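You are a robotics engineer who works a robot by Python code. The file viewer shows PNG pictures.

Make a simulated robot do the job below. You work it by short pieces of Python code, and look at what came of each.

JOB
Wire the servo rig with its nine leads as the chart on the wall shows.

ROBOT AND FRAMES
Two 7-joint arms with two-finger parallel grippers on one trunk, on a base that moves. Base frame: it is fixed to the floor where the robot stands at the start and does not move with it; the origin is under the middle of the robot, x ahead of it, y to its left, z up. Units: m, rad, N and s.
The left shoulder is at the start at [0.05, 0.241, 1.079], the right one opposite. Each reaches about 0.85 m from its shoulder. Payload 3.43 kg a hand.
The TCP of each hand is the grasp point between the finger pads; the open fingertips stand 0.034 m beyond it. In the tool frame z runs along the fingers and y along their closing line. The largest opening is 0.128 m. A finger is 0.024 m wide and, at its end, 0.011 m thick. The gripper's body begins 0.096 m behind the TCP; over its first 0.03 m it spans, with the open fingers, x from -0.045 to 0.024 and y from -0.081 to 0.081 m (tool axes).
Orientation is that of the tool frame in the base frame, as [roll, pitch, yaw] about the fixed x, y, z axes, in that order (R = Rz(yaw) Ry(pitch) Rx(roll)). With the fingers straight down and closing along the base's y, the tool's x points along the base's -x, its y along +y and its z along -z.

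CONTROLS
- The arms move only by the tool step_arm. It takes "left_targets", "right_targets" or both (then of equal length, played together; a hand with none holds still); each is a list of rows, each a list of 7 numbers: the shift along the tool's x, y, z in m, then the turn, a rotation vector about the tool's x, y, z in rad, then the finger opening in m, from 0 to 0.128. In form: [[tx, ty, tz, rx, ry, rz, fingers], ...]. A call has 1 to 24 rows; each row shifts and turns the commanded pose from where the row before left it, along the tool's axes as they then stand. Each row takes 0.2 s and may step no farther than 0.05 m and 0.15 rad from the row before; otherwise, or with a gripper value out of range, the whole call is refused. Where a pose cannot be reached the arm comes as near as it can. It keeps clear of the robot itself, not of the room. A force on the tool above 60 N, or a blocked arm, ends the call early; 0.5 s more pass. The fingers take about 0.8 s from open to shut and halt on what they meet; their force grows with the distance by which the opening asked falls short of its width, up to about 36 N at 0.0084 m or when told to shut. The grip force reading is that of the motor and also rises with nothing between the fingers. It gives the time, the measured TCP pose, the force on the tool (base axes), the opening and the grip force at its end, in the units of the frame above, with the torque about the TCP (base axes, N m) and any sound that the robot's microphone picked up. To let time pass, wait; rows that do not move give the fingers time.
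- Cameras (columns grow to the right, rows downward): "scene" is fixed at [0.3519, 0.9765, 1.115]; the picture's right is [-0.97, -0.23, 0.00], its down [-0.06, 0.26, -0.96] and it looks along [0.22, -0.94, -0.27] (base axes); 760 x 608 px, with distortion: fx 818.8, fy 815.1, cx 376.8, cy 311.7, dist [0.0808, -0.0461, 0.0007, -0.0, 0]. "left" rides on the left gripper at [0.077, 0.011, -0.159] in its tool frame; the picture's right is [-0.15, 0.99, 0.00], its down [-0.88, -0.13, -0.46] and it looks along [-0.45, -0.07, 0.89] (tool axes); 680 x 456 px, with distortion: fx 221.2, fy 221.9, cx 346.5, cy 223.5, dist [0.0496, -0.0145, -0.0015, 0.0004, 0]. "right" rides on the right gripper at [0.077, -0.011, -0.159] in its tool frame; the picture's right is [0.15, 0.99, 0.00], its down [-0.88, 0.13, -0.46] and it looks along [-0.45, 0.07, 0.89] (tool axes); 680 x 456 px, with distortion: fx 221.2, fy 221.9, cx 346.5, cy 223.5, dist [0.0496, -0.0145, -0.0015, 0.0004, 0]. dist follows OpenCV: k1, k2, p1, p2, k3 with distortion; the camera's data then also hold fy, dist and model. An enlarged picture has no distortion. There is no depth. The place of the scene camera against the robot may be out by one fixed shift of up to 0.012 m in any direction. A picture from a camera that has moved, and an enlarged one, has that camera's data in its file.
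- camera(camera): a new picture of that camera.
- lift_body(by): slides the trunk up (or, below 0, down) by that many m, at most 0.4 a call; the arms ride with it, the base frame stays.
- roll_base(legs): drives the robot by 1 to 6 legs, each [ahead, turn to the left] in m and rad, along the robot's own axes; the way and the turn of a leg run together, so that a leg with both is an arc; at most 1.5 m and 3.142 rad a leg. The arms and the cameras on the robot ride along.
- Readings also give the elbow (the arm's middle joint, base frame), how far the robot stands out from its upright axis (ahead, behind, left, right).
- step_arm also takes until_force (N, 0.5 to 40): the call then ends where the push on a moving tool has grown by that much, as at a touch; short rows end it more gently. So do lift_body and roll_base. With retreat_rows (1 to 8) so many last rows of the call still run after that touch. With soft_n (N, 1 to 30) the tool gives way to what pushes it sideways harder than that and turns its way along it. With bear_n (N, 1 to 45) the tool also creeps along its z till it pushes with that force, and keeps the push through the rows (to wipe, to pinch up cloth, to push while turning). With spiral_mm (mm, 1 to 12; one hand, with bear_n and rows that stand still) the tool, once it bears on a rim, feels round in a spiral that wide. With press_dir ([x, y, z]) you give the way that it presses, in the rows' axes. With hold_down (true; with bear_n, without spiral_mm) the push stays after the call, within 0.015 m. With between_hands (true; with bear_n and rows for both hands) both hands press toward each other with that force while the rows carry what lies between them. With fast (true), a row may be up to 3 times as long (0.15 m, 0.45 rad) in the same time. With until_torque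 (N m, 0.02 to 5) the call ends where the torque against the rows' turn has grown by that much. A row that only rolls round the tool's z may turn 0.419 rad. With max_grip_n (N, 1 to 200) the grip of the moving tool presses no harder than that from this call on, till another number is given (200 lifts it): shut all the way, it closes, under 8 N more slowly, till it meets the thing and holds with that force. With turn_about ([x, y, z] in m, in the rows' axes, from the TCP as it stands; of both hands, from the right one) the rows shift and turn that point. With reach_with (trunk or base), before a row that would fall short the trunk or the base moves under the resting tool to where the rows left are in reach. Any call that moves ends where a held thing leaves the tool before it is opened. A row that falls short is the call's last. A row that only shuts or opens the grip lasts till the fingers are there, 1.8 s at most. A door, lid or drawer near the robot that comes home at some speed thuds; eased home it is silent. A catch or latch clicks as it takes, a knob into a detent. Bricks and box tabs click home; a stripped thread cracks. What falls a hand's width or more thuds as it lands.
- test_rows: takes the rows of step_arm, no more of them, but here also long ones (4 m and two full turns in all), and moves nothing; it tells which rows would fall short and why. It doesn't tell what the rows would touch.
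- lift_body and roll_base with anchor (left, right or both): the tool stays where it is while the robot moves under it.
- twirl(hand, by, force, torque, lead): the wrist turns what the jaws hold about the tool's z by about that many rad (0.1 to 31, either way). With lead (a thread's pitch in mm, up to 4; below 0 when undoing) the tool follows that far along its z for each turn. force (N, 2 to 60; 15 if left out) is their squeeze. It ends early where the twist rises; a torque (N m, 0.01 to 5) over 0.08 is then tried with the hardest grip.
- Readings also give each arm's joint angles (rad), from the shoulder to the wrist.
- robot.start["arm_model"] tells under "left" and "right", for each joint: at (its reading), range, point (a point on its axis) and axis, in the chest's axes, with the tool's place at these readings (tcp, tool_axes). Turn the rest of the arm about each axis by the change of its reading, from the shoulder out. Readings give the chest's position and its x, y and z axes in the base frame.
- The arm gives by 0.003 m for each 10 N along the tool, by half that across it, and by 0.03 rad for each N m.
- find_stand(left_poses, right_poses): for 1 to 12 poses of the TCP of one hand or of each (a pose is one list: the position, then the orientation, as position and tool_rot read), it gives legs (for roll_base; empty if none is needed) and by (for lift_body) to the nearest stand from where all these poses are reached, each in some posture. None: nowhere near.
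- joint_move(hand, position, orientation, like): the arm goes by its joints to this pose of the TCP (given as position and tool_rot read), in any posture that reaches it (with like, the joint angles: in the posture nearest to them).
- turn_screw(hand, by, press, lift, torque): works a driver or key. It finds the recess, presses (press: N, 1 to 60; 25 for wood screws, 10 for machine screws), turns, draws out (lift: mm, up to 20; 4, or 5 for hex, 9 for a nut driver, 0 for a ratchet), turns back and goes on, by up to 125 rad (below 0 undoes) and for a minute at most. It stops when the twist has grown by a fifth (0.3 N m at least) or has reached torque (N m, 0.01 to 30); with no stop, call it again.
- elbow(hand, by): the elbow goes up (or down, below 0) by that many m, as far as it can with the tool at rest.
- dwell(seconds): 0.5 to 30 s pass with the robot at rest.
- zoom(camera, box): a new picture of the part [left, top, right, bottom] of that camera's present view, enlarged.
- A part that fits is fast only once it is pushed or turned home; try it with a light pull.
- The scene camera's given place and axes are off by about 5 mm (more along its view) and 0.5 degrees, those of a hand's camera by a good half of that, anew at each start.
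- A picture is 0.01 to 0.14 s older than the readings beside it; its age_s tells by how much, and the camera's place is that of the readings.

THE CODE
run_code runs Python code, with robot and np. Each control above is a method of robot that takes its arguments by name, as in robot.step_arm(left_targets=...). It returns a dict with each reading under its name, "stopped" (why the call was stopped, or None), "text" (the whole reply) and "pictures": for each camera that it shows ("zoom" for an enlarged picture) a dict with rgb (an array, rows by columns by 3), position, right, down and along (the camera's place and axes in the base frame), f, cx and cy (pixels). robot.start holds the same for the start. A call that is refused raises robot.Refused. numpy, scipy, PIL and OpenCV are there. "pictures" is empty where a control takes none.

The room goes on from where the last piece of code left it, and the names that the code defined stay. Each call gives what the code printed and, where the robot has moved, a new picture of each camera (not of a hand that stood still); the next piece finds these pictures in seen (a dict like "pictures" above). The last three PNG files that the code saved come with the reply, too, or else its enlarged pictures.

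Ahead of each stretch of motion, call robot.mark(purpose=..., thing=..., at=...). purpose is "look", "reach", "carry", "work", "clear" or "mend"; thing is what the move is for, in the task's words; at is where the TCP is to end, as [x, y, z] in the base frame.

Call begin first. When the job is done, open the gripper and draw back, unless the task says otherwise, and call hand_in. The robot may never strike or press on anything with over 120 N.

Request:
begin()

```text
The code runs in /workdir/runs/start0.
t: 0.0
left_position: [0.269, 0.1423, 1.0847]
left_tool_rot: [-3.139, 0.001, -3.14]
left_force: [0.2, -0.4, 1.1]
left_wrist_torque: [-0.06, 0.02, -0.02]
left_grip_width: 0.128
left_grasp_force: 0.0
left_joint angles: [2.028, 0.663, -1.145, 2.089, -0.859, 1.944, -1.494]
left_elbow: [0.2763, 0.4188, 1.1965]
right_position: [0.4863, -0.1472, 1.0074]
right_tool_rot: [-3.141, -0.001, 3.141]
right_force: [-0.1, 0.4, -0.5]
right_wrist_torque: [0.0, 0.01, 0.01]
right_grip_width: 0.1282
right_grasp_force: 0.0
right_joint angles: [1.726, 0.504, -1.267, 1.489, -1.457, 1.958, -2.114]
right_elbow: [0.3281, -0.3738, 1.1281]
trunk travel left (down, up): [-0.25, 0.151]
robot x, y, heading: [0.0007, -0.0001, -0.001]
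stands out: [0.533, 0.28, 0.486, 0.444]
chest position: [0.0001, -0.0007, 1.0793]
chest axes: [[1.0, 0.0, 0.0], [0.0, 1.0, 0.0], [0.0, 0.0, 1.0]]
at 0 s; pictures: scene, right, left
```

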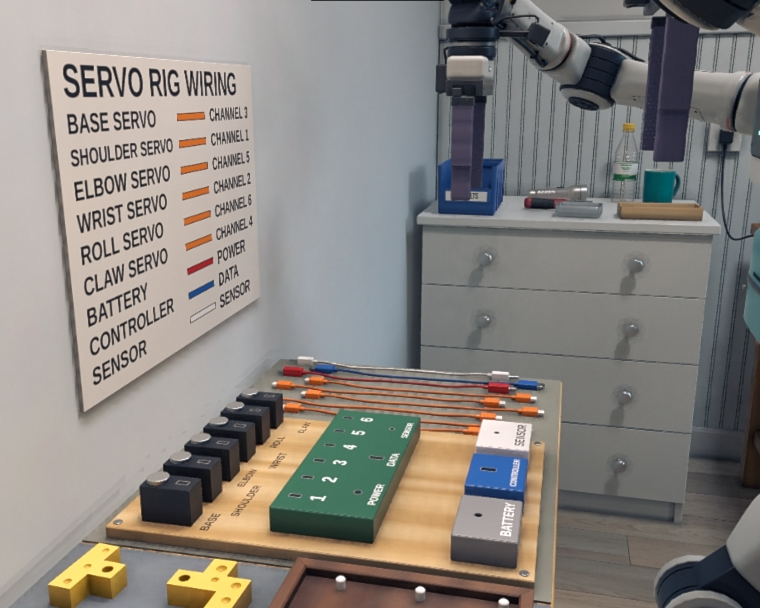

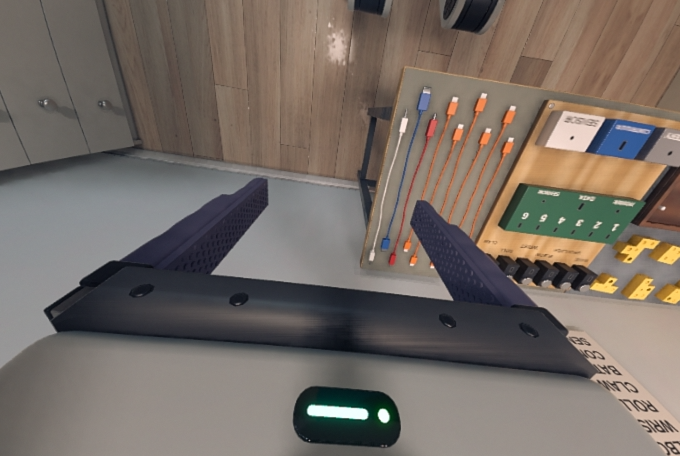

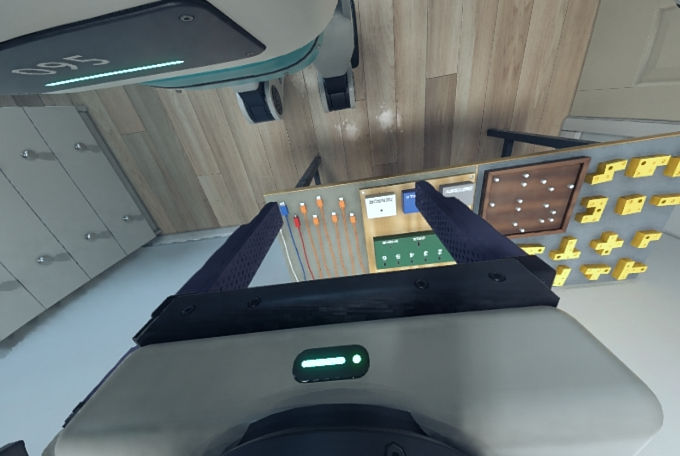

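```python
import numpy as np, pprint
from PIL import Image
print({k:(v if k not in('pictures',) else list(v)) for k,v in robot.start.items() if k!='text'})
for c,p in robot.start['pictures'].items():
    print(c,{k:v for k,v in p.items() if k!='rgb'})
z=robot.zoom(camera='scene',box=[30,40,290,420])
z=robot.zoom(camera='scene',box=[250,340,570,460])
z=robot.zoom(camera='scene',box=[100,380,560,590])
```

```text
{'stopped': None, 't': 0.0, 'left_position': [0.269, 0.1423, 1.0847], 'left_tool_rot': [-3.139, 0.001, -3.14], 'left_force': [0.2, -0.4, 1.1], 'left_wrist_torque': [-0.06, 0.02, -0.02], 'left_grip_width': 0.128, 'left_grasp_force': 0.0, 'left_joint angles': [2.028, 0.663, -1.145, 2.089, -0.859, 1.944, -1.494], 'left_elbow': [0.2763, 0.4188, 1.1965], 'right_position': [0.4863, -0.1472, 1.0074], 'right_tool_rot': [-3.141, -0.001, 3.141], 'right_force': [-0.1, 0.4, -0.5], 'right_wrist_torque': [0.0, 0.01, 0.01], 'right_grip_width': 0.1282, 'right_grasp_force': 0.0, 'right_joint angles': [1.726, 0.504, -1.267, 1.489, -1.457, 1.958, -2.114], 'right_elbow': [0.3281, -0.3738, 1.1281], 'trunk travel left (down, up)': [-0.25, 0.151], 'robot x, y, heading': [0.0007, -0.0001, -0.001], 'stands out': [0.533, 0.28, 0.486, 0.444], 'chest position': [0.0001, -0.0007, 1.0793], 'chest axes': [[1.0, 0.0, 0.0], [0.0, 1.0, 0.0], [0.0, 0.0, 1.0]], 'pictures': ['scene', 'right', 'left'], 'arm_model': {'left': {'at': [2.02737, 0.66375, -1.14441, 2.08916, -0.85835, 1.9436, -1.4933], 'range': [[-1.15192, 2.96706], [-0.40143, 2.56563], [-2.56563, 2.56563], [0.03491, 2.51327], [-2.86234, 2.86234], [-2.00713, 2.00713], [-3.00197, 3.00197]], 'point': [[0.05, 0.1768, 0.0], [0.05, 0.2412, 0.0], [0.1157, 0.2984, 0.0323], [0.2756, 0.4178, 0.12], [0.2842, 0.3323, 0.1672], [0.2697, 0.1429, 0.2418],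 [0.2696, 0.1429, 0.1868]], 'axis': [[0.0, -1.0, 0.0], [-0.4409, 0.0, 0.8976], [-0.707, -0.6161, -0.3473], [0.6301, -0.3258, -0.7049], [0.0713, 0.9282, -0.3653], [0.997, -0.0768, -0.0005], [0.0006, 0.001, 1.0]], 'slides': [False, False, False, False, False, False, False], 'tcp': [0.2695, 0.1427, 0.0058], 'tool_axes': [[-1.0, -0.0006, 0.0006], [-0.0006, 1.0, -0.001], [-0.0006, -0.001, -1.0]]}, 'right': {'at': [1.72683, 0.50405, -1.26641, 1.48859, -1.45648, 1.95808, -2.11342], 'range': [[-1.15192, 2.96706], [-0.40143, 2.56563], [-2.56563, 2.56563], [0.03491, 2.51327], [-2.86234, 2.86234], [-2.00713, 2.00713], [-3.00197, 3.00197]], 'point': [[0.05, -0.1767, 0.0], [0.05, -0.2411, 0.0], [0.1304, -0.2861, 0.0127], [0.3263, -0.3741, 0.0496], [0.3888, -0.309, 0.0879], [0.4863, -0.1473, 0.165], [0.4863, -0.1473, 0.11]], 'axis': [[0.0, -1.0, 0.0], [0.1555, 0.0, -0.9878], [0.865, -0.4829, 0.1362], [-0.2913, -0.2624, 0.9199], [0.4781, 0.793, 0.3776], [-0.8564, 0.5164, 0.0], [-0.0001, 0.0, -1.0]], 'slides': [False, False, False, False, False, False, False], 'tcp': [0.4863, -0.1473, -0.071], 'tool_axes': [[-1.0, -0.0001, 0.0001], [-0.0001, 1.0, 0.0], [-0.0001, 0.0, -1.0]]}}}
scene {'position': array([0.3519, 0.9765, 1.115 ]), 'right': array([-0.9738, -0.2276,  0.    ]), 'down': array([-0.0611,  0.2616, -0.9632]), 'along': array([ 0.2192, -0.938 , -0.2686]), 'f': 818.8, 'cx': 376.8, 'cy': 311.7, 'fy': 815.1, 'dist': array([ 0.0808, -0.0461,  0.0007, -0.    ,  0.    ]), 'model': 'radial', 'age_s': 0.051}
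right {'position': array([ 0.4095, -0.1589,  1.1673]), 'right': array([-1.460e-01,  9.893e-01,  6.000e-04]), 'down': array([0.8809, 0.1297, 0.4551]), 'along': array([ 0.4502,  0.0669, -0.8904]), 'f': 221.2, 'cx': 346.5, 'cy': 223.5, 'fy': 221.9, 'dist': array([ 0.0496, -0.0145, -0.0015,  0.0004,  0.    ]), 'model': 'radial', 'age_s': 0.049}
left {'position': array([0.1938, 0.154 , 1.2415]), 'right': array([ 0.1455,  0.9893, -0.0017]), 'down': array([ 0.8813, -0.1288,  0.4546]), 'along': array([ 0.4495, -0.0677, -0.8907]), 'f': 221.2, 'cx': 346.5, 'cy': 223.5, 'fy': 221.9, 'dist': array([ 0.0496, -0.0145, -0.0015,  0.0004,  0.    ]), 'model': 'radial', 'age_s': 0.042}
at 0 s; pictures: 002_zoom.png, 003_zoom.png, 004_zoom.png
```

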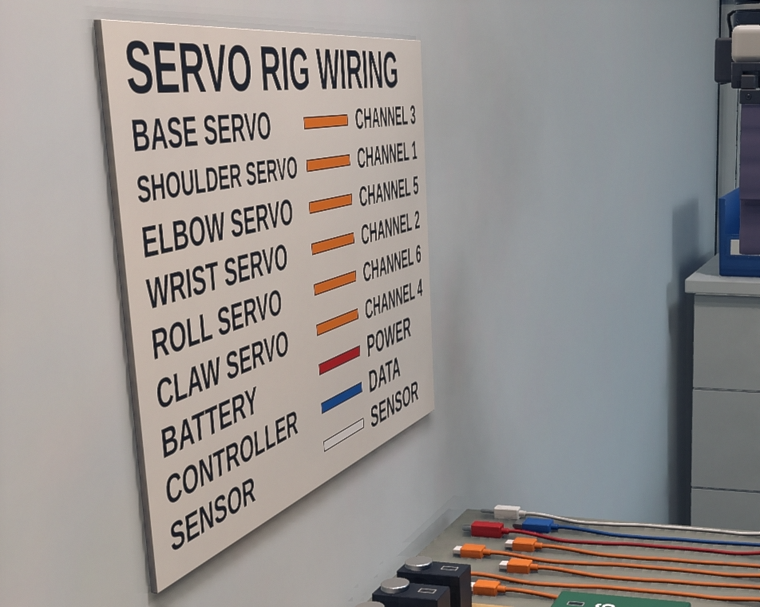

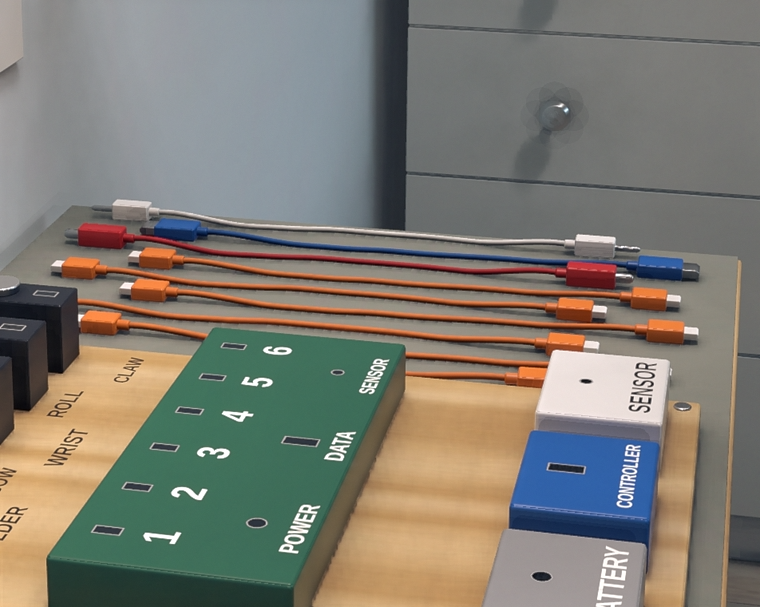

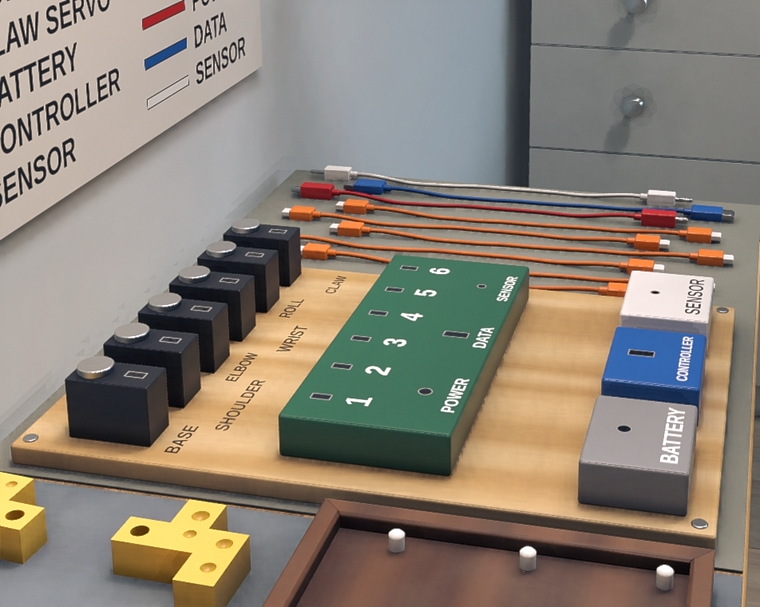

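```python
import os, cv2
def save(p,name):
    Image.fromarray(p['rgb']).save(name)
Z={}
def zm(cam,box,name):
    r=robot.zoom(camera=cam,box=box); p=r['pictures']['zoom']; Z[name]=p; save(p,name+'.png'); return p
p=zm('scene',[260,345,390,430],'a1')
print({k:v for k,v in p.items() if k!='rgb'},p['rgb'].shape)
zm('scene',[450,355,570,445],'a2')
zm('right',[360,70,540,280],'a3')
print(os.listdir('.'))
```

```text
{'position': array([0.3519, 0.9765, 1.115 ]), 'right': array([-0.9738, -0.2276,  0.    ]), 'down': array([-0.0611,  0.2616, -0.9632]), 'along': array([ 0.2192, -0.938 , -0.2686]), 'f': 4795.4, 'cx': 682.5, 'cy': -141.7, 'age_s': 0.051} (607, 760, 3)
['a1.png', 'now.json', '.link', 'a3.png', 'a2.png', '.new', '.mark', '.shown', 'printed.txt', 'pics']
at 0 s; pictures: a1.png, a2.png, a3.png
```

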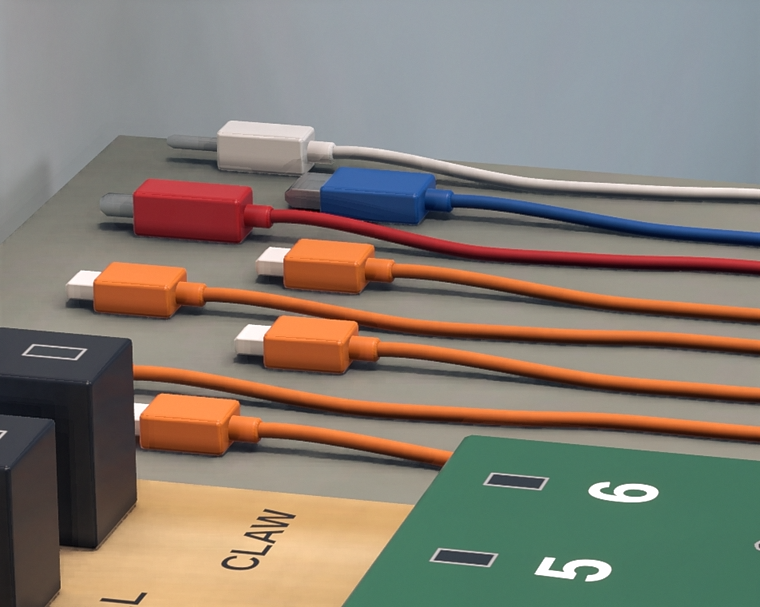

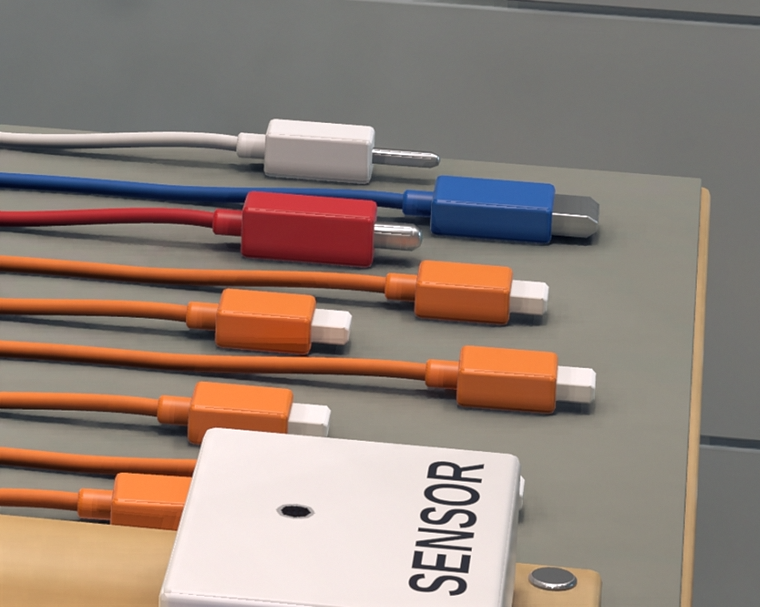

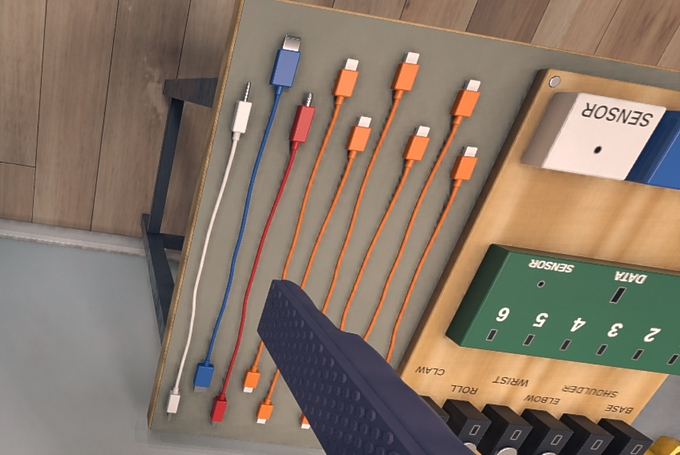

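```python
zm('right',[470,90,680,300],'b1')
zm('left',[250,170,490,300],'b2')
zm('right',[380,75,530,175],'b3')
```

```text
at 0 s; pictures: b1.png, b2.png, b3.png
```

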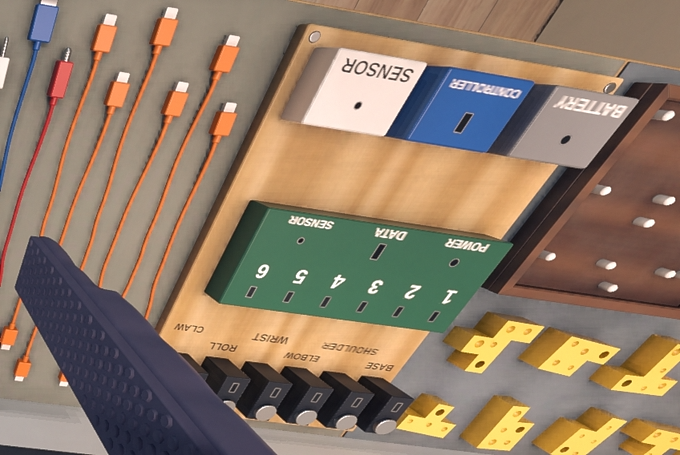

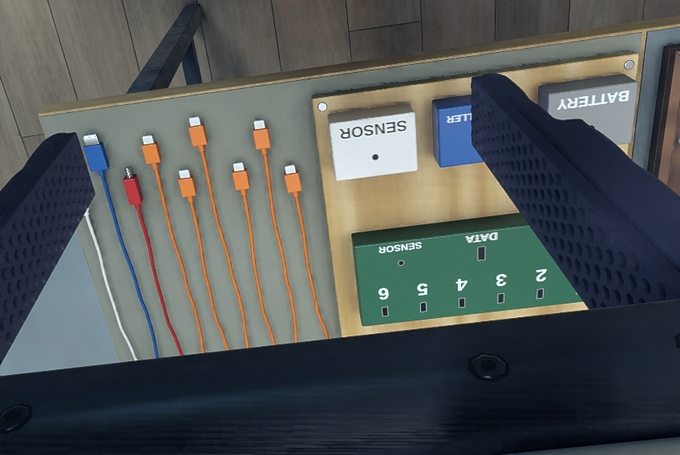

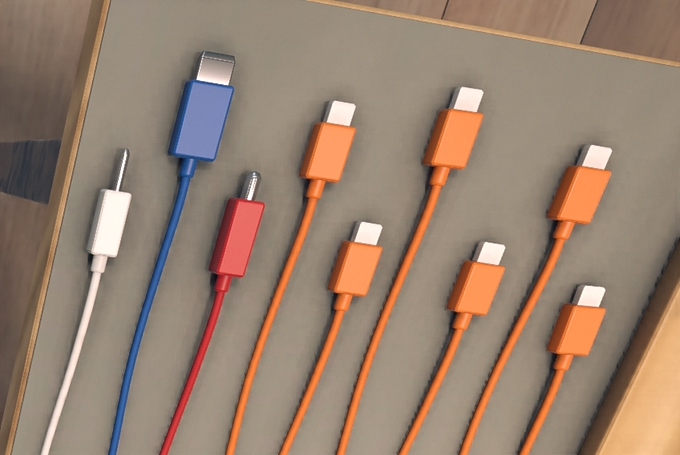

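```python
zm('scene',[130,380,300,540],'c1')
zm('scene',[265,400,425,545],'c2')
zm('scene',[420,410,570,560],'c3')
```

```text
at 0 s; pictures: c1.png, c2.png, c3.png
```

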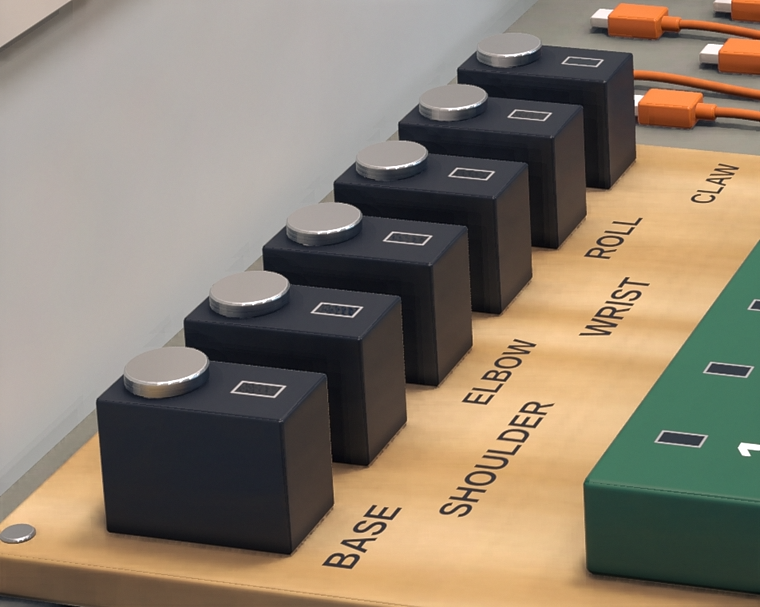

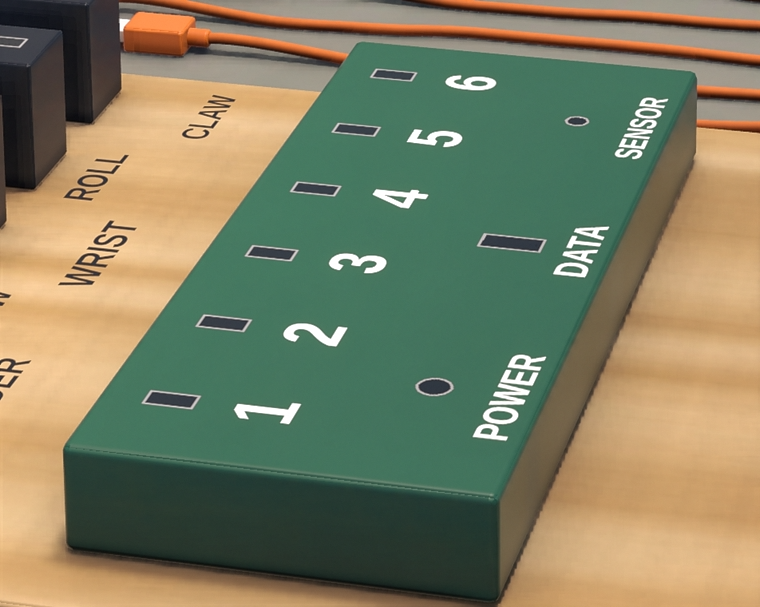

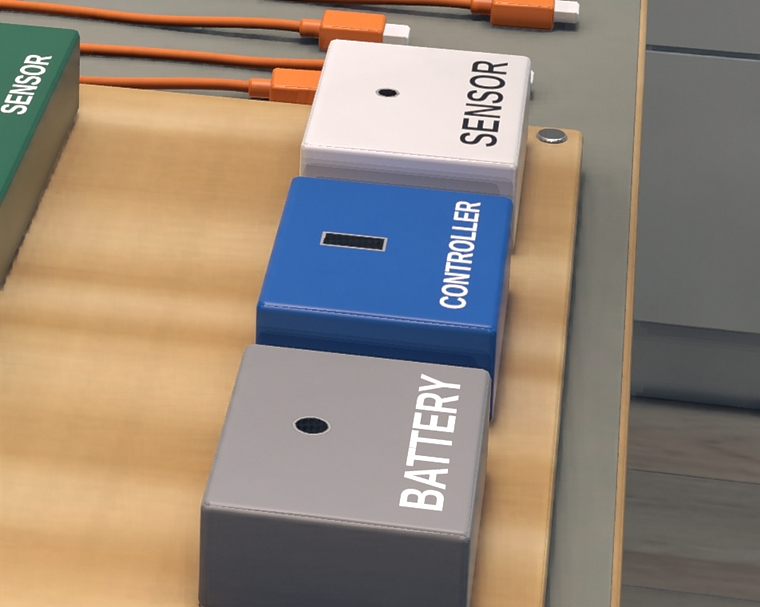

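```python
def ray(p,u,v):
    if 'dist' in p and p.get('dist') is not None:
        K=np.array([[p['f'],0,p['cx']],[0,p.get('fy',p['f']),p['cy']],[0,0,1]])
        x,y=cv2.undistortPoints(np.array([[[u,v]]],float),K,np.array(p['dist'],float))[0,0]
    else:
        x=(u-p['cx'])/p['f']; y=(v-p['cy'])/p.get('fy',p['f'])
    d=np.array(p['along'])+x*np.array(p['right'])+y*np.array(p['down'])
    return np.array(p['position'],float),d/np.linalg.norm(d)
def tri(obs):
    A=np.zeros((3,3));b=np.zeros(3);R=[]
    for p,u,v in obs:
        o,d=ray(p,u,v);M=np.eye(3)-np.outer(d,d);A+=M;b+=M@o;R.append((o,M))
    X=np.linalg.solve(A,b)
    return X,[round(float(np.linalg.norm(M@(X-o)))*1000,1) for o,M in R]
def onz(p,u,v,z):
    o,d=ray(p,u,v);return o+d*(z-o[2])/d[2]
def proj(p,X):
    X=np.array(X,float)-np.array(p['position'])
    c=np.array([X@p['right'],X@p['down'],X@p['along']])
    if 'dist' in p and p.get('dist') is not None:
        K=np.array([[p['f'],0,p['cx']],[0,p.get('fy',p['f']),p['cy']],[0,0,1]])
        return cv2.projectPoints(c[None],np.zeros(3),np.zeros(3),K,np.array(p['dist'],float))[0][0,0]
    return np.array([p['cx']+p['f']*c[0]/c[2],p['cy']+p['f']*c[1]/c[2]])
np.set_printoptions(precision=4,suppress=True,linewidth=150)
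pts={
'ch6':[('c2',394,75),('b1',252,292),('b2',385,311)],
'ch5':[('c2',356,129),('b1',289,297),('b2',423,307)],
'ch4':[('c2',315,189),('b1',325,302),('b2',462,302)],
'ch3':[('c2',271,253),('b1',362,307),('b2',501,298)],
'ch2':[('c2',224,324),('b1',398,311),('b2',540,294)],
'ch1':[('c2',171,400),('b1',434,316)],
'hS':[('c2',576,121),('b1',301,241),('b2',401,263)],
'hD':[('c2',512,243),('b1',379,252),('b2',481,254)],
'hP':[('c2',434,387),('b1',455,262)],
'S':[('c3',387,92),('b1',358,105),('b2',375,157)],
'C':[('c3',354,241),('b1',464,123)],
'B':[('c3',311,425),('b1',565,139)],
'roll':[('c1',530,115),('b1',233,388)],
'wrist':[('c1',472,174),('b1',273,392)],
'elbow':[('c1',407,239),('b1',313,396)],
'shoulder':[('c1',337,310),('b1',353,401)],
'base':[('c1',258,389),('b1',392,405)],
'screw':[('c3',552,135),('b1',315,37),('b2',322,106)],
'whitetip':[('a2',438,159),('b3',126,149)],
'redtip':[('a2',421,237),('b3',255,172),('b2',128,168)],
'bluetip':[('a2',599,215),('b3',219,53),('b2',89,135)],
'o1':[('a2',548,295),('b3',342,102),('b2',148,136)],
'o2':[('a2',351,325),('b3',370,223),('b2',184,170)],
'o3':[('a2',596,383),('b3',471,89),('b2',194,118)],
}
for k,o in pts.items():
    X,r=tri([(Z[n],u,v) for n,u,v in o]);print(k,X,r)
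```

```text
ch6 [0.5619 0.2027 0.7759] [1.6, 2.4, 2.8]
ch5 [0.5619 0.2373 0.7763] [1.8, 2.7, 3.0]
ch4 [0.5619 0.2722 0.7761] [1.8, 2.7, 3.1]
ch3 [0.5618 0.3071 0.7767] [1.9, 3.1, 3.3]
ch2 [0.5615 0.3416 0.7768] [2.1, 3.4, 3.4]
ch1 [0.5611 0.3814 0.778 ] [0.8, 0.8]
hS [0.5111 0.22   0.7761] [2.0, 2.6, 2.6]
hD [0.5108 0.2893 0.7769] [2.3, 3.5, 3.3]
hP [0.51   0.3642 0.778 ] [1.6, 1.6]
S [0.4057 0.2044 0.7764] [3.1, 3.8, 2.0]
C [0.4051 0.2932 0.7773] [2.8, 2.8]
B [0.4049 0.3777 0.7779] [3.1, 3.1]
roll [0.6578 0.2287 0.7865] [1.2, 1.2]
wrist [0.6574 0.2701 0.7862] [0.7, 0.7]
elbow [0.6572 0.312  0.786 ] [0.1, 0.1]
shoulder [0.6569 0.3538 0.7864] [0.1, 0.1]
base [0.6566 0.3954 0.7864] [0.4, 0.4]
screw [0.3656 0.1674 0.7523] [3.1, 3.8, 1.5]
whitetip [ 0.3982 -0.0573  0.7412] [3.1, 3.1]
redtip [ 0.3994 -0.0068  0.7427] [2.0, 4.2, 2.3]
bluetip [ 0.3652 -0.0317  0.7416] [2.4, 4.6, 2.3]
o1 [0.3732 0.0171 0.7422] [2.4, 4.5, 2.3]
o2 [0.4092 0.0414 0.7422] [2.1, 3.3, 1.3]
o3 [0.3626 0.06   0.7431] [2.5, 4.2, 2.0]
at 0 s; pictures: none, as the robot has not moved
```

```python
zm('scene',[400,0,680,224],'d1')
zm('scene',[410,110,535,210],'d2')
zm('scene',[600,40,760,168],'d3')
```

```text
at 0 s; pictures: d1.png, d2.png, d3.png
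```

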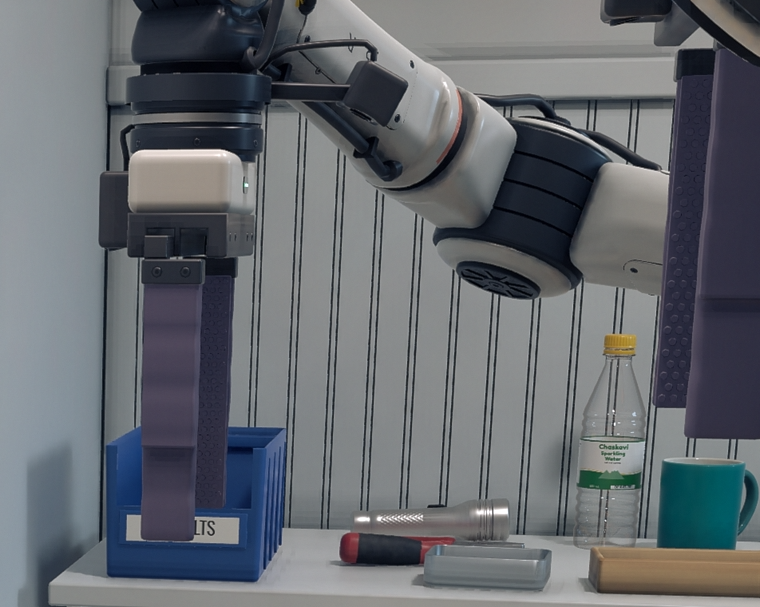

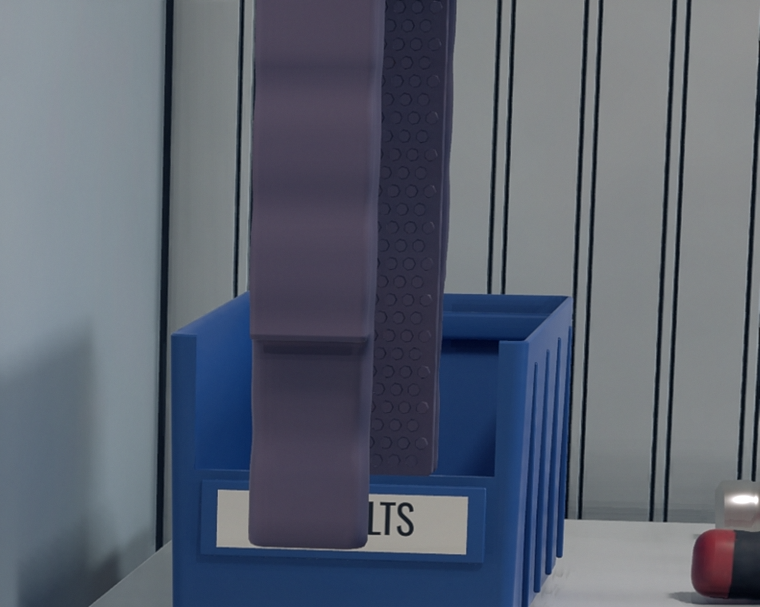

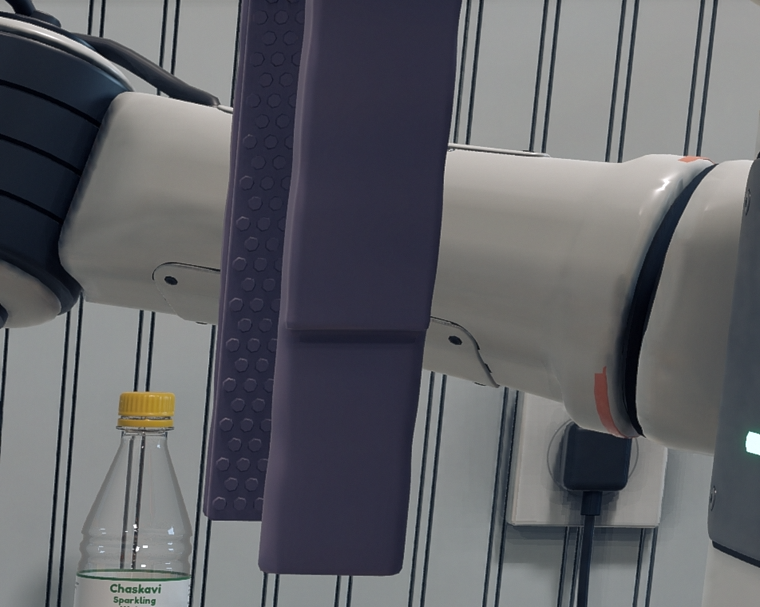

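```python
zm('right',[350,215,465,290],'e1')
zm('left',[150,0,680,260],'e2')
zm('right',[290,0,520,154],'e3')
```

```text
at 0 s; pictures: e1.png, e2.png, e3.png
```

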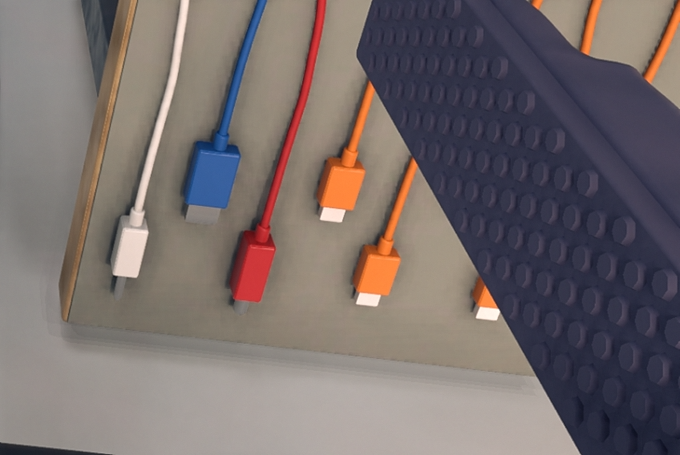

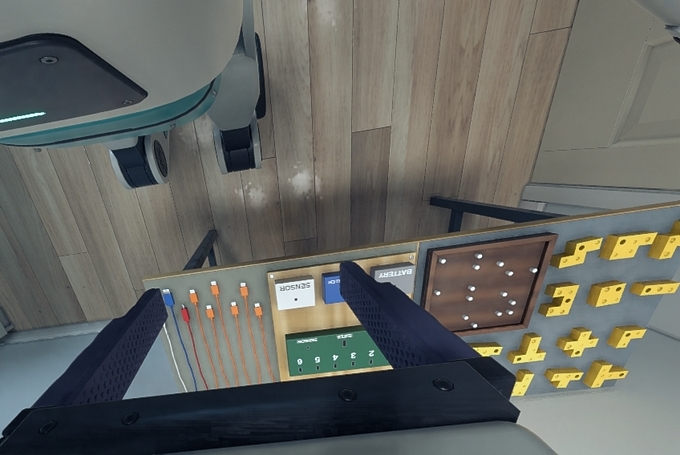

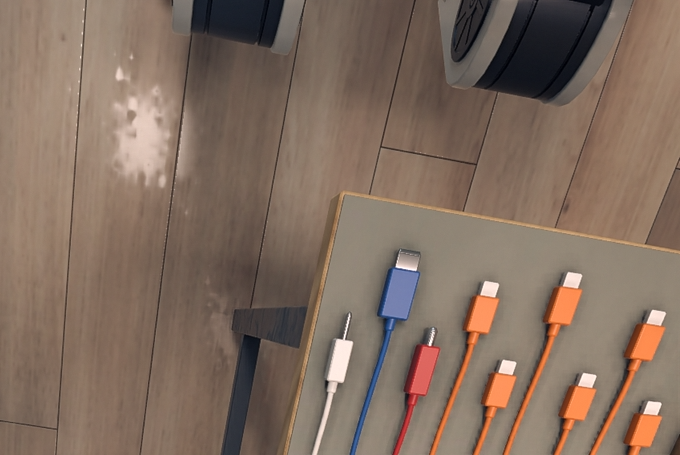

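```python
pts={
'wfar tip':[('a1',168,142),('e1',118,297)],
'rfar tip':[('a1',99,205),('e1',240,312)],
'bfar tip':[('a1',288,190),('e1',201,222)],
'o1far tip':[('a1',259,261),('e1',331,222)],
'o2far tip':[('a1',69,285),('e1',367,306)],
'tablecorner far':[('a1',120,136),('e1',71,321)],
'tablecorner near':[('a2',701,179),('e3',345,195)],
}
for k,o in pts.items():
    X,r=tri([(Z[n],u,v) for n,u,v in o]);print(k,X,r)
zt=0.747
for nm,cs in {'white':[(101,189),(129,191),(115,255),(88,252)],'blue':[(186,80),(234,86),(214,161),(169,155)],'red':[(229,198),(264,202),(245,277),(210,272)],'o1':[(317,122),(355,128),(337,181),(301,176)],'o2':[(343,241),(382,246),(364,296),(328,290)],'o3':[(443,109),(483,114),(464,168),(423,163)],'o4':[(463,260),(504,266),(486,317),(447,311)],'o5':[(571,165),(611,171),(590,224),(548,219)],'o6':[(565,304),(605,309),(587,356),(549,351)]}.items():
    P=np.array([onz(Z['b3'],u,v,zt) for u,v in cs]);print(nm,P.mean(0),'w',np.linalg.norm(P[0]-P[1]).round(4),'l',np.linalg.norm(P[1]-P[2]).round(4))
S0=robot.start['pictures']
print('wheel',onz(Z['e3'],540,100,0.08),onz(Z['e3'],240,50,0.08))
print('legs',onz(Z['e3'],235,320,0),onz(Z['e2'],430,200,0),onz(Z['e2'],212,232,0))
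print('chart',tri([(S0['scene'],260,298),(S0['right'],568,331)]))
print('wall/floor',onz(S0['right'],200,168,0),onz(S0['right'],340,184,0),onz(S0['right'],200,176,0.08))
for u,v in [(260,298),(82,412),(253,66),(46,50)]:
    o,d=ray(S0['scene'],u,v); print(o+d*(0.755-o[0])/d[0])
print('cabinet',onz(S0['right'],135,145,0),onz(S0['right'],100,0,0))
```

```text
wfar tip [ 0.7216 -0.0568  0.7414] [1.8, 1.8]
rfar tip [ 0.7211 -0.0075  0.7426] [1.6, 1.6]
bfar tip [ 0.683  -0.0317  0.7406] [1.2, 1.2]
o1far tip [0.6745 0.0174 0.7417] [1.6, 1.6]
o2far tip [0.7106 0.0418 0.7422] [2.0, 2.0]
tablecorner far [ 0.7395 -0.0722  0.7366] [2.0, 2.0]
tablecorner near [ 0.3444 -0.0736  0.7359] [3.6, 3.6]
white [ 0.42   -0.0589  0.747 ] w 0.0105 l 0.0222
blue [ 0.3827 -0.0346  0.747 ] w 0.0174 l 0.0241
red [ 0.4182 -0.0094  0.747 ] w 0.0133 l 0.0263
o1 [0.3855 0.0141 0.747 ] w 0.0143 l 0.0175
o2 [0.4221 0.0383 0.747 ] w 0.0153 l 0.0181
o3 [0.3748 0.0577 0.747 ] w 0.0149 l 0.0175
o4 [0.4223 0.0871 0.747 ] w 0.0164 l 0.0187
o5 [0.3855 0.1119 0.747 ] w 0.0155 l 0.018
o6 [0.431  0.1329 0.747 ] w 0.0162 l 0.0178
wheel [0.101  0.2766 0.08  ] [ 0.1088 -0.1138  0.08  ]
legs [ 0.4062 -0.0555  0.    ] [0.4063 0.845  0.    ] [ 0.4023 -0.0406  0.    ]
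chart (array([0.6573, 0.225 , 0.9167]), [13.5, 13.5])
wall/floor [ 0.7936 -0.8659  0.    ] [ 0.7677 -0.1411  0.    ] [ 0.8073 -0.8236  0.08  ]
[ 0.755  -0.0455  0.8315]
[0.755  0.3812 0.8366]
[ 0.755  -0.0557  1.1355]
[0.755  0.3768 1.1379]
cabinet [ 0.7278 -1.1542  0.    ] [ 0.197  -1.1391  0.    ]
at 0 s; pictures: none, as the robot has not moved
```

```python
def crop(p,box,name,s=4,marks=()):
    l,t,r,b=box
    im=cv2.resize(p['rgb'][t:b,l:r],None,fx=s,fy=s,interpolation=cv2.INTER_CUBIC).copy()
    for m in marks:
        u,v=m[:2]; c=m[2] if len(m)>2 else (0,255,0)
        cv2.circle(im,(int(round((u-l+.5)*s-.5)),int(round((v-t+.5)*s-.5))),2,c,-1)
    Image.fromarray(im).save(name+'.png')
crop(Z['a2'],[380,160,620,430],'f1',4)
crop(Z['a2'],[190,110,450,370],'f2',4)
crop(Z['b3'],[70,40,400,310],'f3',3)
for k in ['a2','b3']: print({a:b for a,b in Z[k].items() if a!='rgb'})
```

```text
{'position': array([0.3519, 0.9765, 1.115 ]), 'right': array([-0.9738, -0.2276,  0.    ]), 'down': array([-0.0611,  0.2616, -0.9632]), 'along': array([ 0.2192, -0.938 , -0.2686]), 'f': 5215.0, 'cx': -465.0, 'cy': -259.6, 'age_s': 0.051}
{'position': array([ 0.4095, -0.1589,  1.1673]), 'right': array([-0.146 ,  0.9893,  0.0006]), 'down': array([0.8809, 0.1297, 0.4551]), 'along': array([ 0.4502,  0.0669, -0.8904]), 'f': 1028.5, 'cx': -150.9, 'cy': 673.0, 'age_s': 0.049}
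at 0 s; pictures: f1.png, f2.png, f3.png
```

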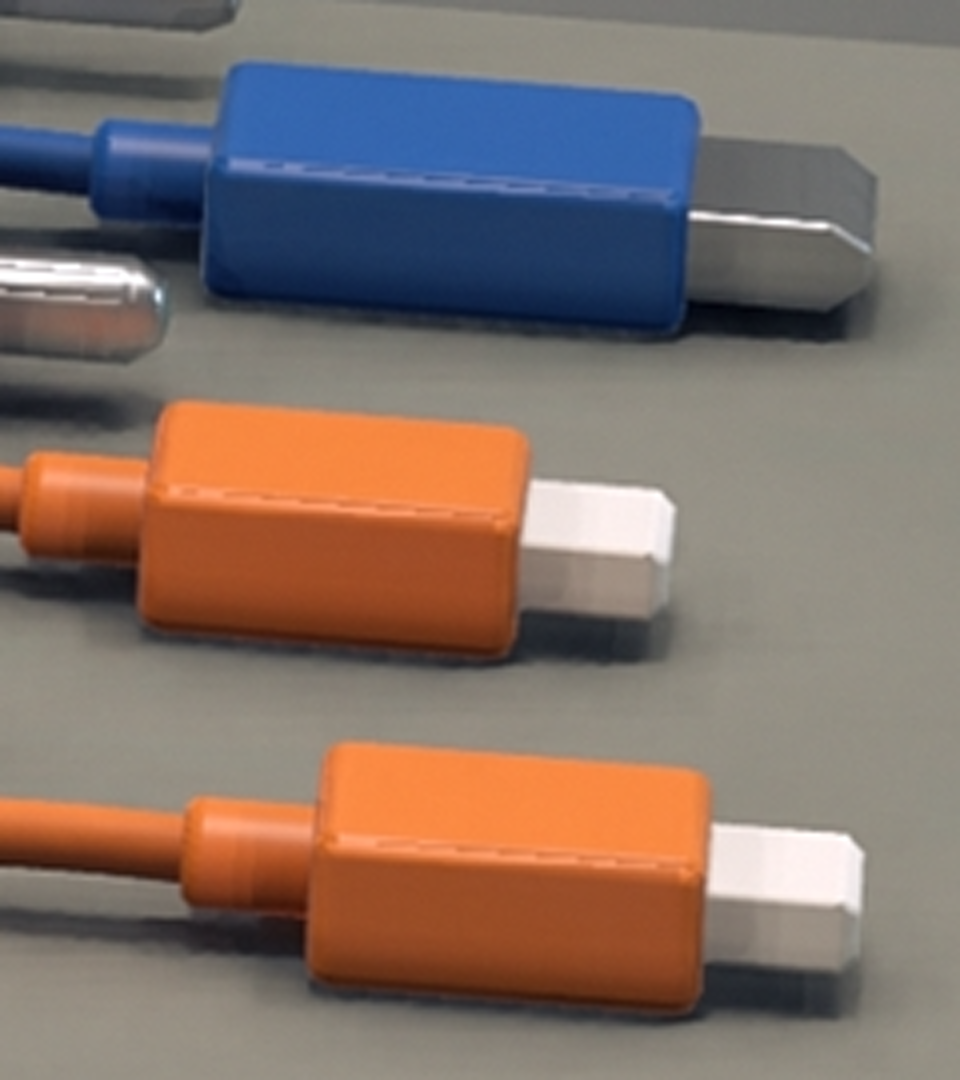

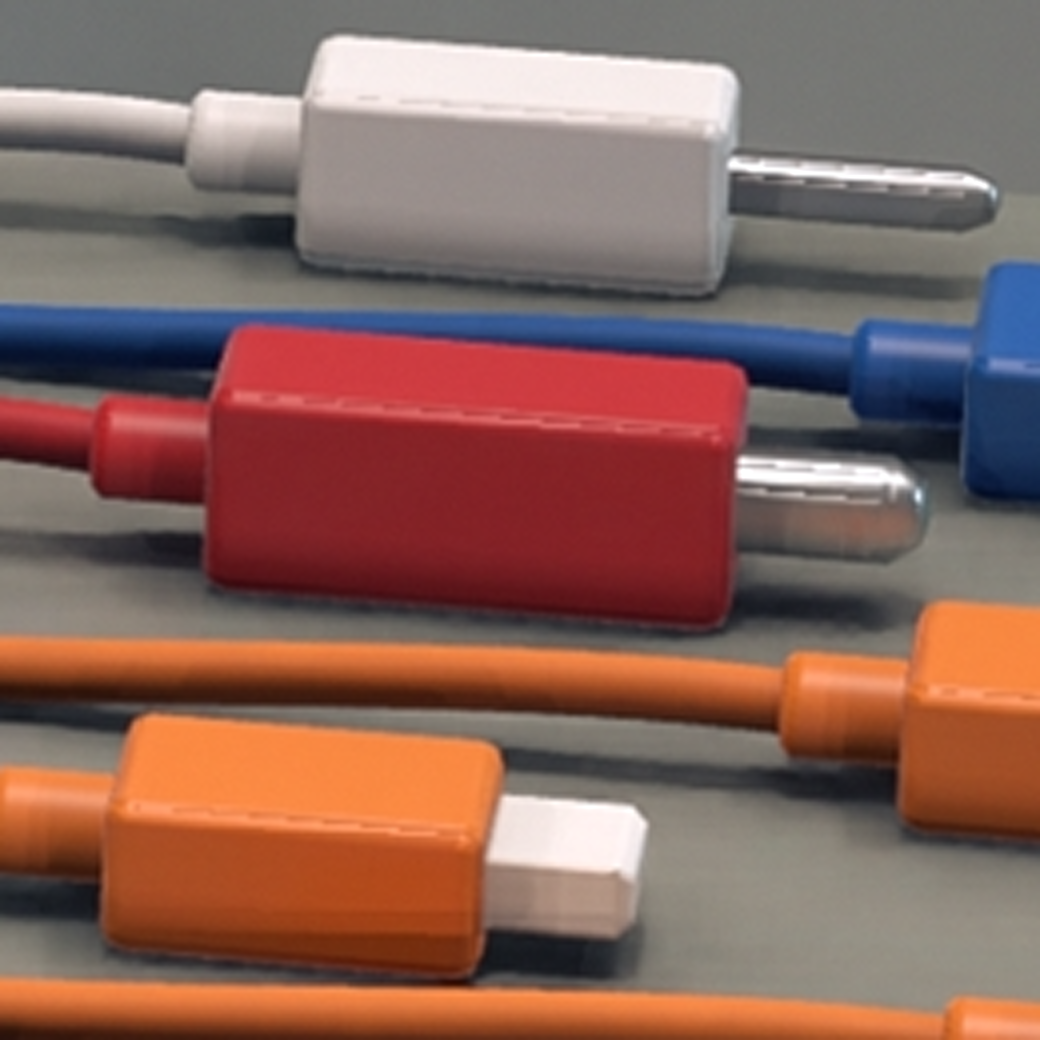

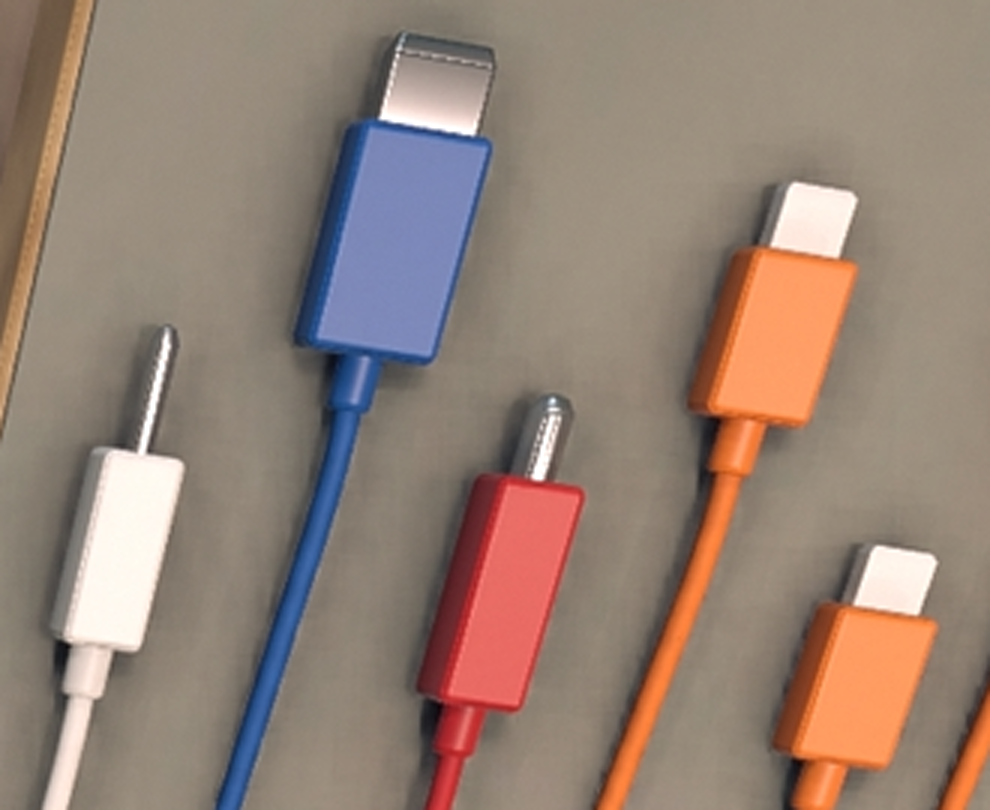

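```python
import time
from scipy.spatial.transform import Rotation as Rot
from scipy.optimize import least_squares
AM=robot.start['arm_model']
def rv(v): return Rot.from_rotvec(v).as_matrix()
def rodr(a,t):
    K=np.array([[0,-a[2],a[1]],[a[2],0,-a[0]],[-a[1],a[0],0]]);return np.eye(3)+np.sin(t)*K+(1-np.cos(t))*K@K
MD={h:dict(at=np.array(AM[h]['at']),P=np.array(AM[h]['point']),A=np.array(AM[h]['axis'])/np.linalg.norm(AM[h]['axis'],axis=1)[:,None],tcp=np.array(AM[h]['tcp']),R=Rot.from_matrix(np.array(AM[h]['tool_axes']).T).as_matrix(),rng=np.array(AM[h]['range'])) for h in AM}
def fk(h,q):
    m=MD[h];R=np.eye(3);t=np.zeros(3);Ps=[];As=[]
    for i in range(7):
        Ps.append(R@m['P'][i]+t);As.append(R@m['A'][i])
        Ri=rodr(m['A'][i],q[i]-m['at'][i]); t=t+R@(m['P'][i]-Ri@m['P'][i]); R=R@Ri
    return R@m['tcp']+t,R@m['R'],np.array(Ps),np.array(As)
def ik(h,p,R,q0,it=60,null=0.0):
    m=MD[h];q=np.array(q0,float);lo,hi=m['rng'].T;mid=(lo+hi)/2;half=(hi-lo)/2
    for k in range(it):
        pp,RR,Ps,As=fk(h,q)
        e=np.r_[p-pp,0.3*Rot.from_matrix(R@RR.T).as_rotvec()]
        J=np.vstack([np.cross(As,pp-Ps).T,0.3*As.T])
        Ji=J.T@np.linalg.inv(J@J.T+1e-4*np.eye(6))
        dq=Ji@e
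        if null and k<it-6:
            u=(q-mid)/half; g=-u**7/half
            dq+=null*(np.eye(7)-Ji@J)@g
        n=np.abs(dq).max()
        if n>0.3:dq*=0.3/n
        q=np.clip(q+dq,lo,hi)
        if n<1e-5:break
    pp,RR,Ps,As=fk(h,q)
    return q,np.linalg.norm(p-pp)+0.3*np.linalg.norm(Rot.from_matrix(R@RR.T).as_rotvec()),Ps
def marg(h,q):
    lo,hi=MD[h]['rng'].T;return np.minimum(q-lo,hi-q)
def Rzx(z,x):
    z=np.array(z,float);z/=np.linalg.norm(z);x=np.array(x,float);x-=z*(x@z);x/=np.linalg.norm(x);return np.c_[x,np.cross(z,x),z]
def tochest(p,R,b):
    Rb=rodr([0,0,1],b[2]);return Rb.T@(np.array(p)-[b[0],b[1],b[3]]),Rb.T@R
s30,c30=0.5,np.sqrt(3)/2
Rpick=Rzx([c30,0,-s30],[s30,0,c30]); Rhang=Rzx([0,0,-1],[0,-1,0]); RinsA=Rzx([0,s30,-c30],[0,-c30,-s30]); RinsB=Rzx([s30,0,-c30],[-c30,0,-s30])
Rnear=Rzx([-c30,0,-s30],[-s30,0,c30])
rng=np.random.default_rng(0)
def sols(h,p,R,b,n=14):
    out=[];pc,Rc=tochest(p,R,b);lo,hi=MD[h]['rng'].T
    for i in range(n):
        q0=MD[h]['at'] if i==0 else lo+(hi-lo)*rng.random(7)
        q,e,Ps=ik(h,pc,Rc,q0,80,0.3)
        if e<2e-3 and not any(np.abs(q-o[0]).max()<0.5 for o in out): out.append((q,marg(h,q).min(),rodr([0,0,1],b[2])@Ps[3]+[b[0],b[1],b[3]]))
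    return out
b=(0.12,0.25,0,1.18)
for nm,h,p,R in [('pick','right',[0.66,0.04,0.765],Rpick),('hang','right',[0.5,0.1,1.08],Rhang),('insA','right',[0.657,0.38,0.83],RinsA),('insA2','right',[0.657,0.17,0.83],RinsA),('insB','left',[0.55,0.3,0.82],RinsB),('insB box','left',[0.39,0.3,0.82],RinsB),('near','left',[0.42,0.04,0.765],Rnear)]:
    print(nm)
    for q,m,el in sols(h,p,R,b): print('  ',q.round(2),round(m,2),el.round(2))
```

```text
pick
   [ 0.47  0.76 -1.18  1.79 -0.36 -0.94 -1.64] 0.72 [ 0.28 -0.19  0.97]
   [ 0.08  0.5  -0.61  1.79 -0.35 -0.79 -2.15] 0.72 [ 0.21 -0.13  0.91]
   [-0.01  0.36 -0.43  1.79  2.83  0.73  0.76] 0.04 [ 0.19 -0.09  0.89]
   [ 0.91  0.79 -1.76  1.79 -0.31 -1.05 -1.28] 0.72 [ 0.35 -0.2   1.03]
hang
   [ 2.09  0.71 -1.72  1.98  2.   -1.6  -0.33] 0.41 [ 0.39 -0.18  1.3 ]
   [ 2.34  0.65 -2.02  1.98 -1.    1.41  2.72] 0.29 [ 0.36 -0.16  1.35]
   [-0.83  2.48  1.15  1.98  2.13 -1.43 -0.41] 0.08 [ 0.36 -0.17  1.35]
insA
   [ 1.09 -0.06 -1.17  0.89 -1.84  1.19  2.35] 0.34 [0.45 0.05 1.05]
   [ 1.48 -0.07 -2.    0.89 -0.94  0.8   2.27] 0.33 [0.48 0.05 1.14]
insA2
   [ 1.31  0.55 -1.62  1.3   1.85 -1.   -0.98] 0.94 [ 0.44 -0.14  1.11]
   [ 1.16  0.54 -1.37  1.3  -1.48  1.12  2.19] 0.81 [ 0.42 -0.13  1.07]
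insB
   [ 1.44  0.34 -1.99  2.01 -2.42  1.35 -1.23] 0.44 [0.46 0.58 1.13]
   [ 0.17 -0.   -0.69  2.02 -0.23 -1.74  0.62] 0.27 [0.24 0.48 0.88]
   [ 1.36  0.37 -1.9   2.01  0.68 -1.41  1.84] 0.5 [0.46 0.59 1.11]
insB box
   [ 1.52  0.01 -2.24  2.37 -2.42  1.6  -0.59] 0.14 [0.48 0.48 1.15]
   [ 1.31  0.15 -2.11  2.37  0.6  -1.76  2.35] 0.14 [0.47 0.52 1.09]
   [-0.42 -0.04 -0.87  2.37 -0.69 -1.64  0.53] 0.14 [0.06 0.46 0.89]
   [-0.37 -0.   -0.9   2.37  2.48  1.68 -2.56] 0.14 [0.07 0.47 0.89]
near
at 0 s; pictures: none, as the robot has not moved
```

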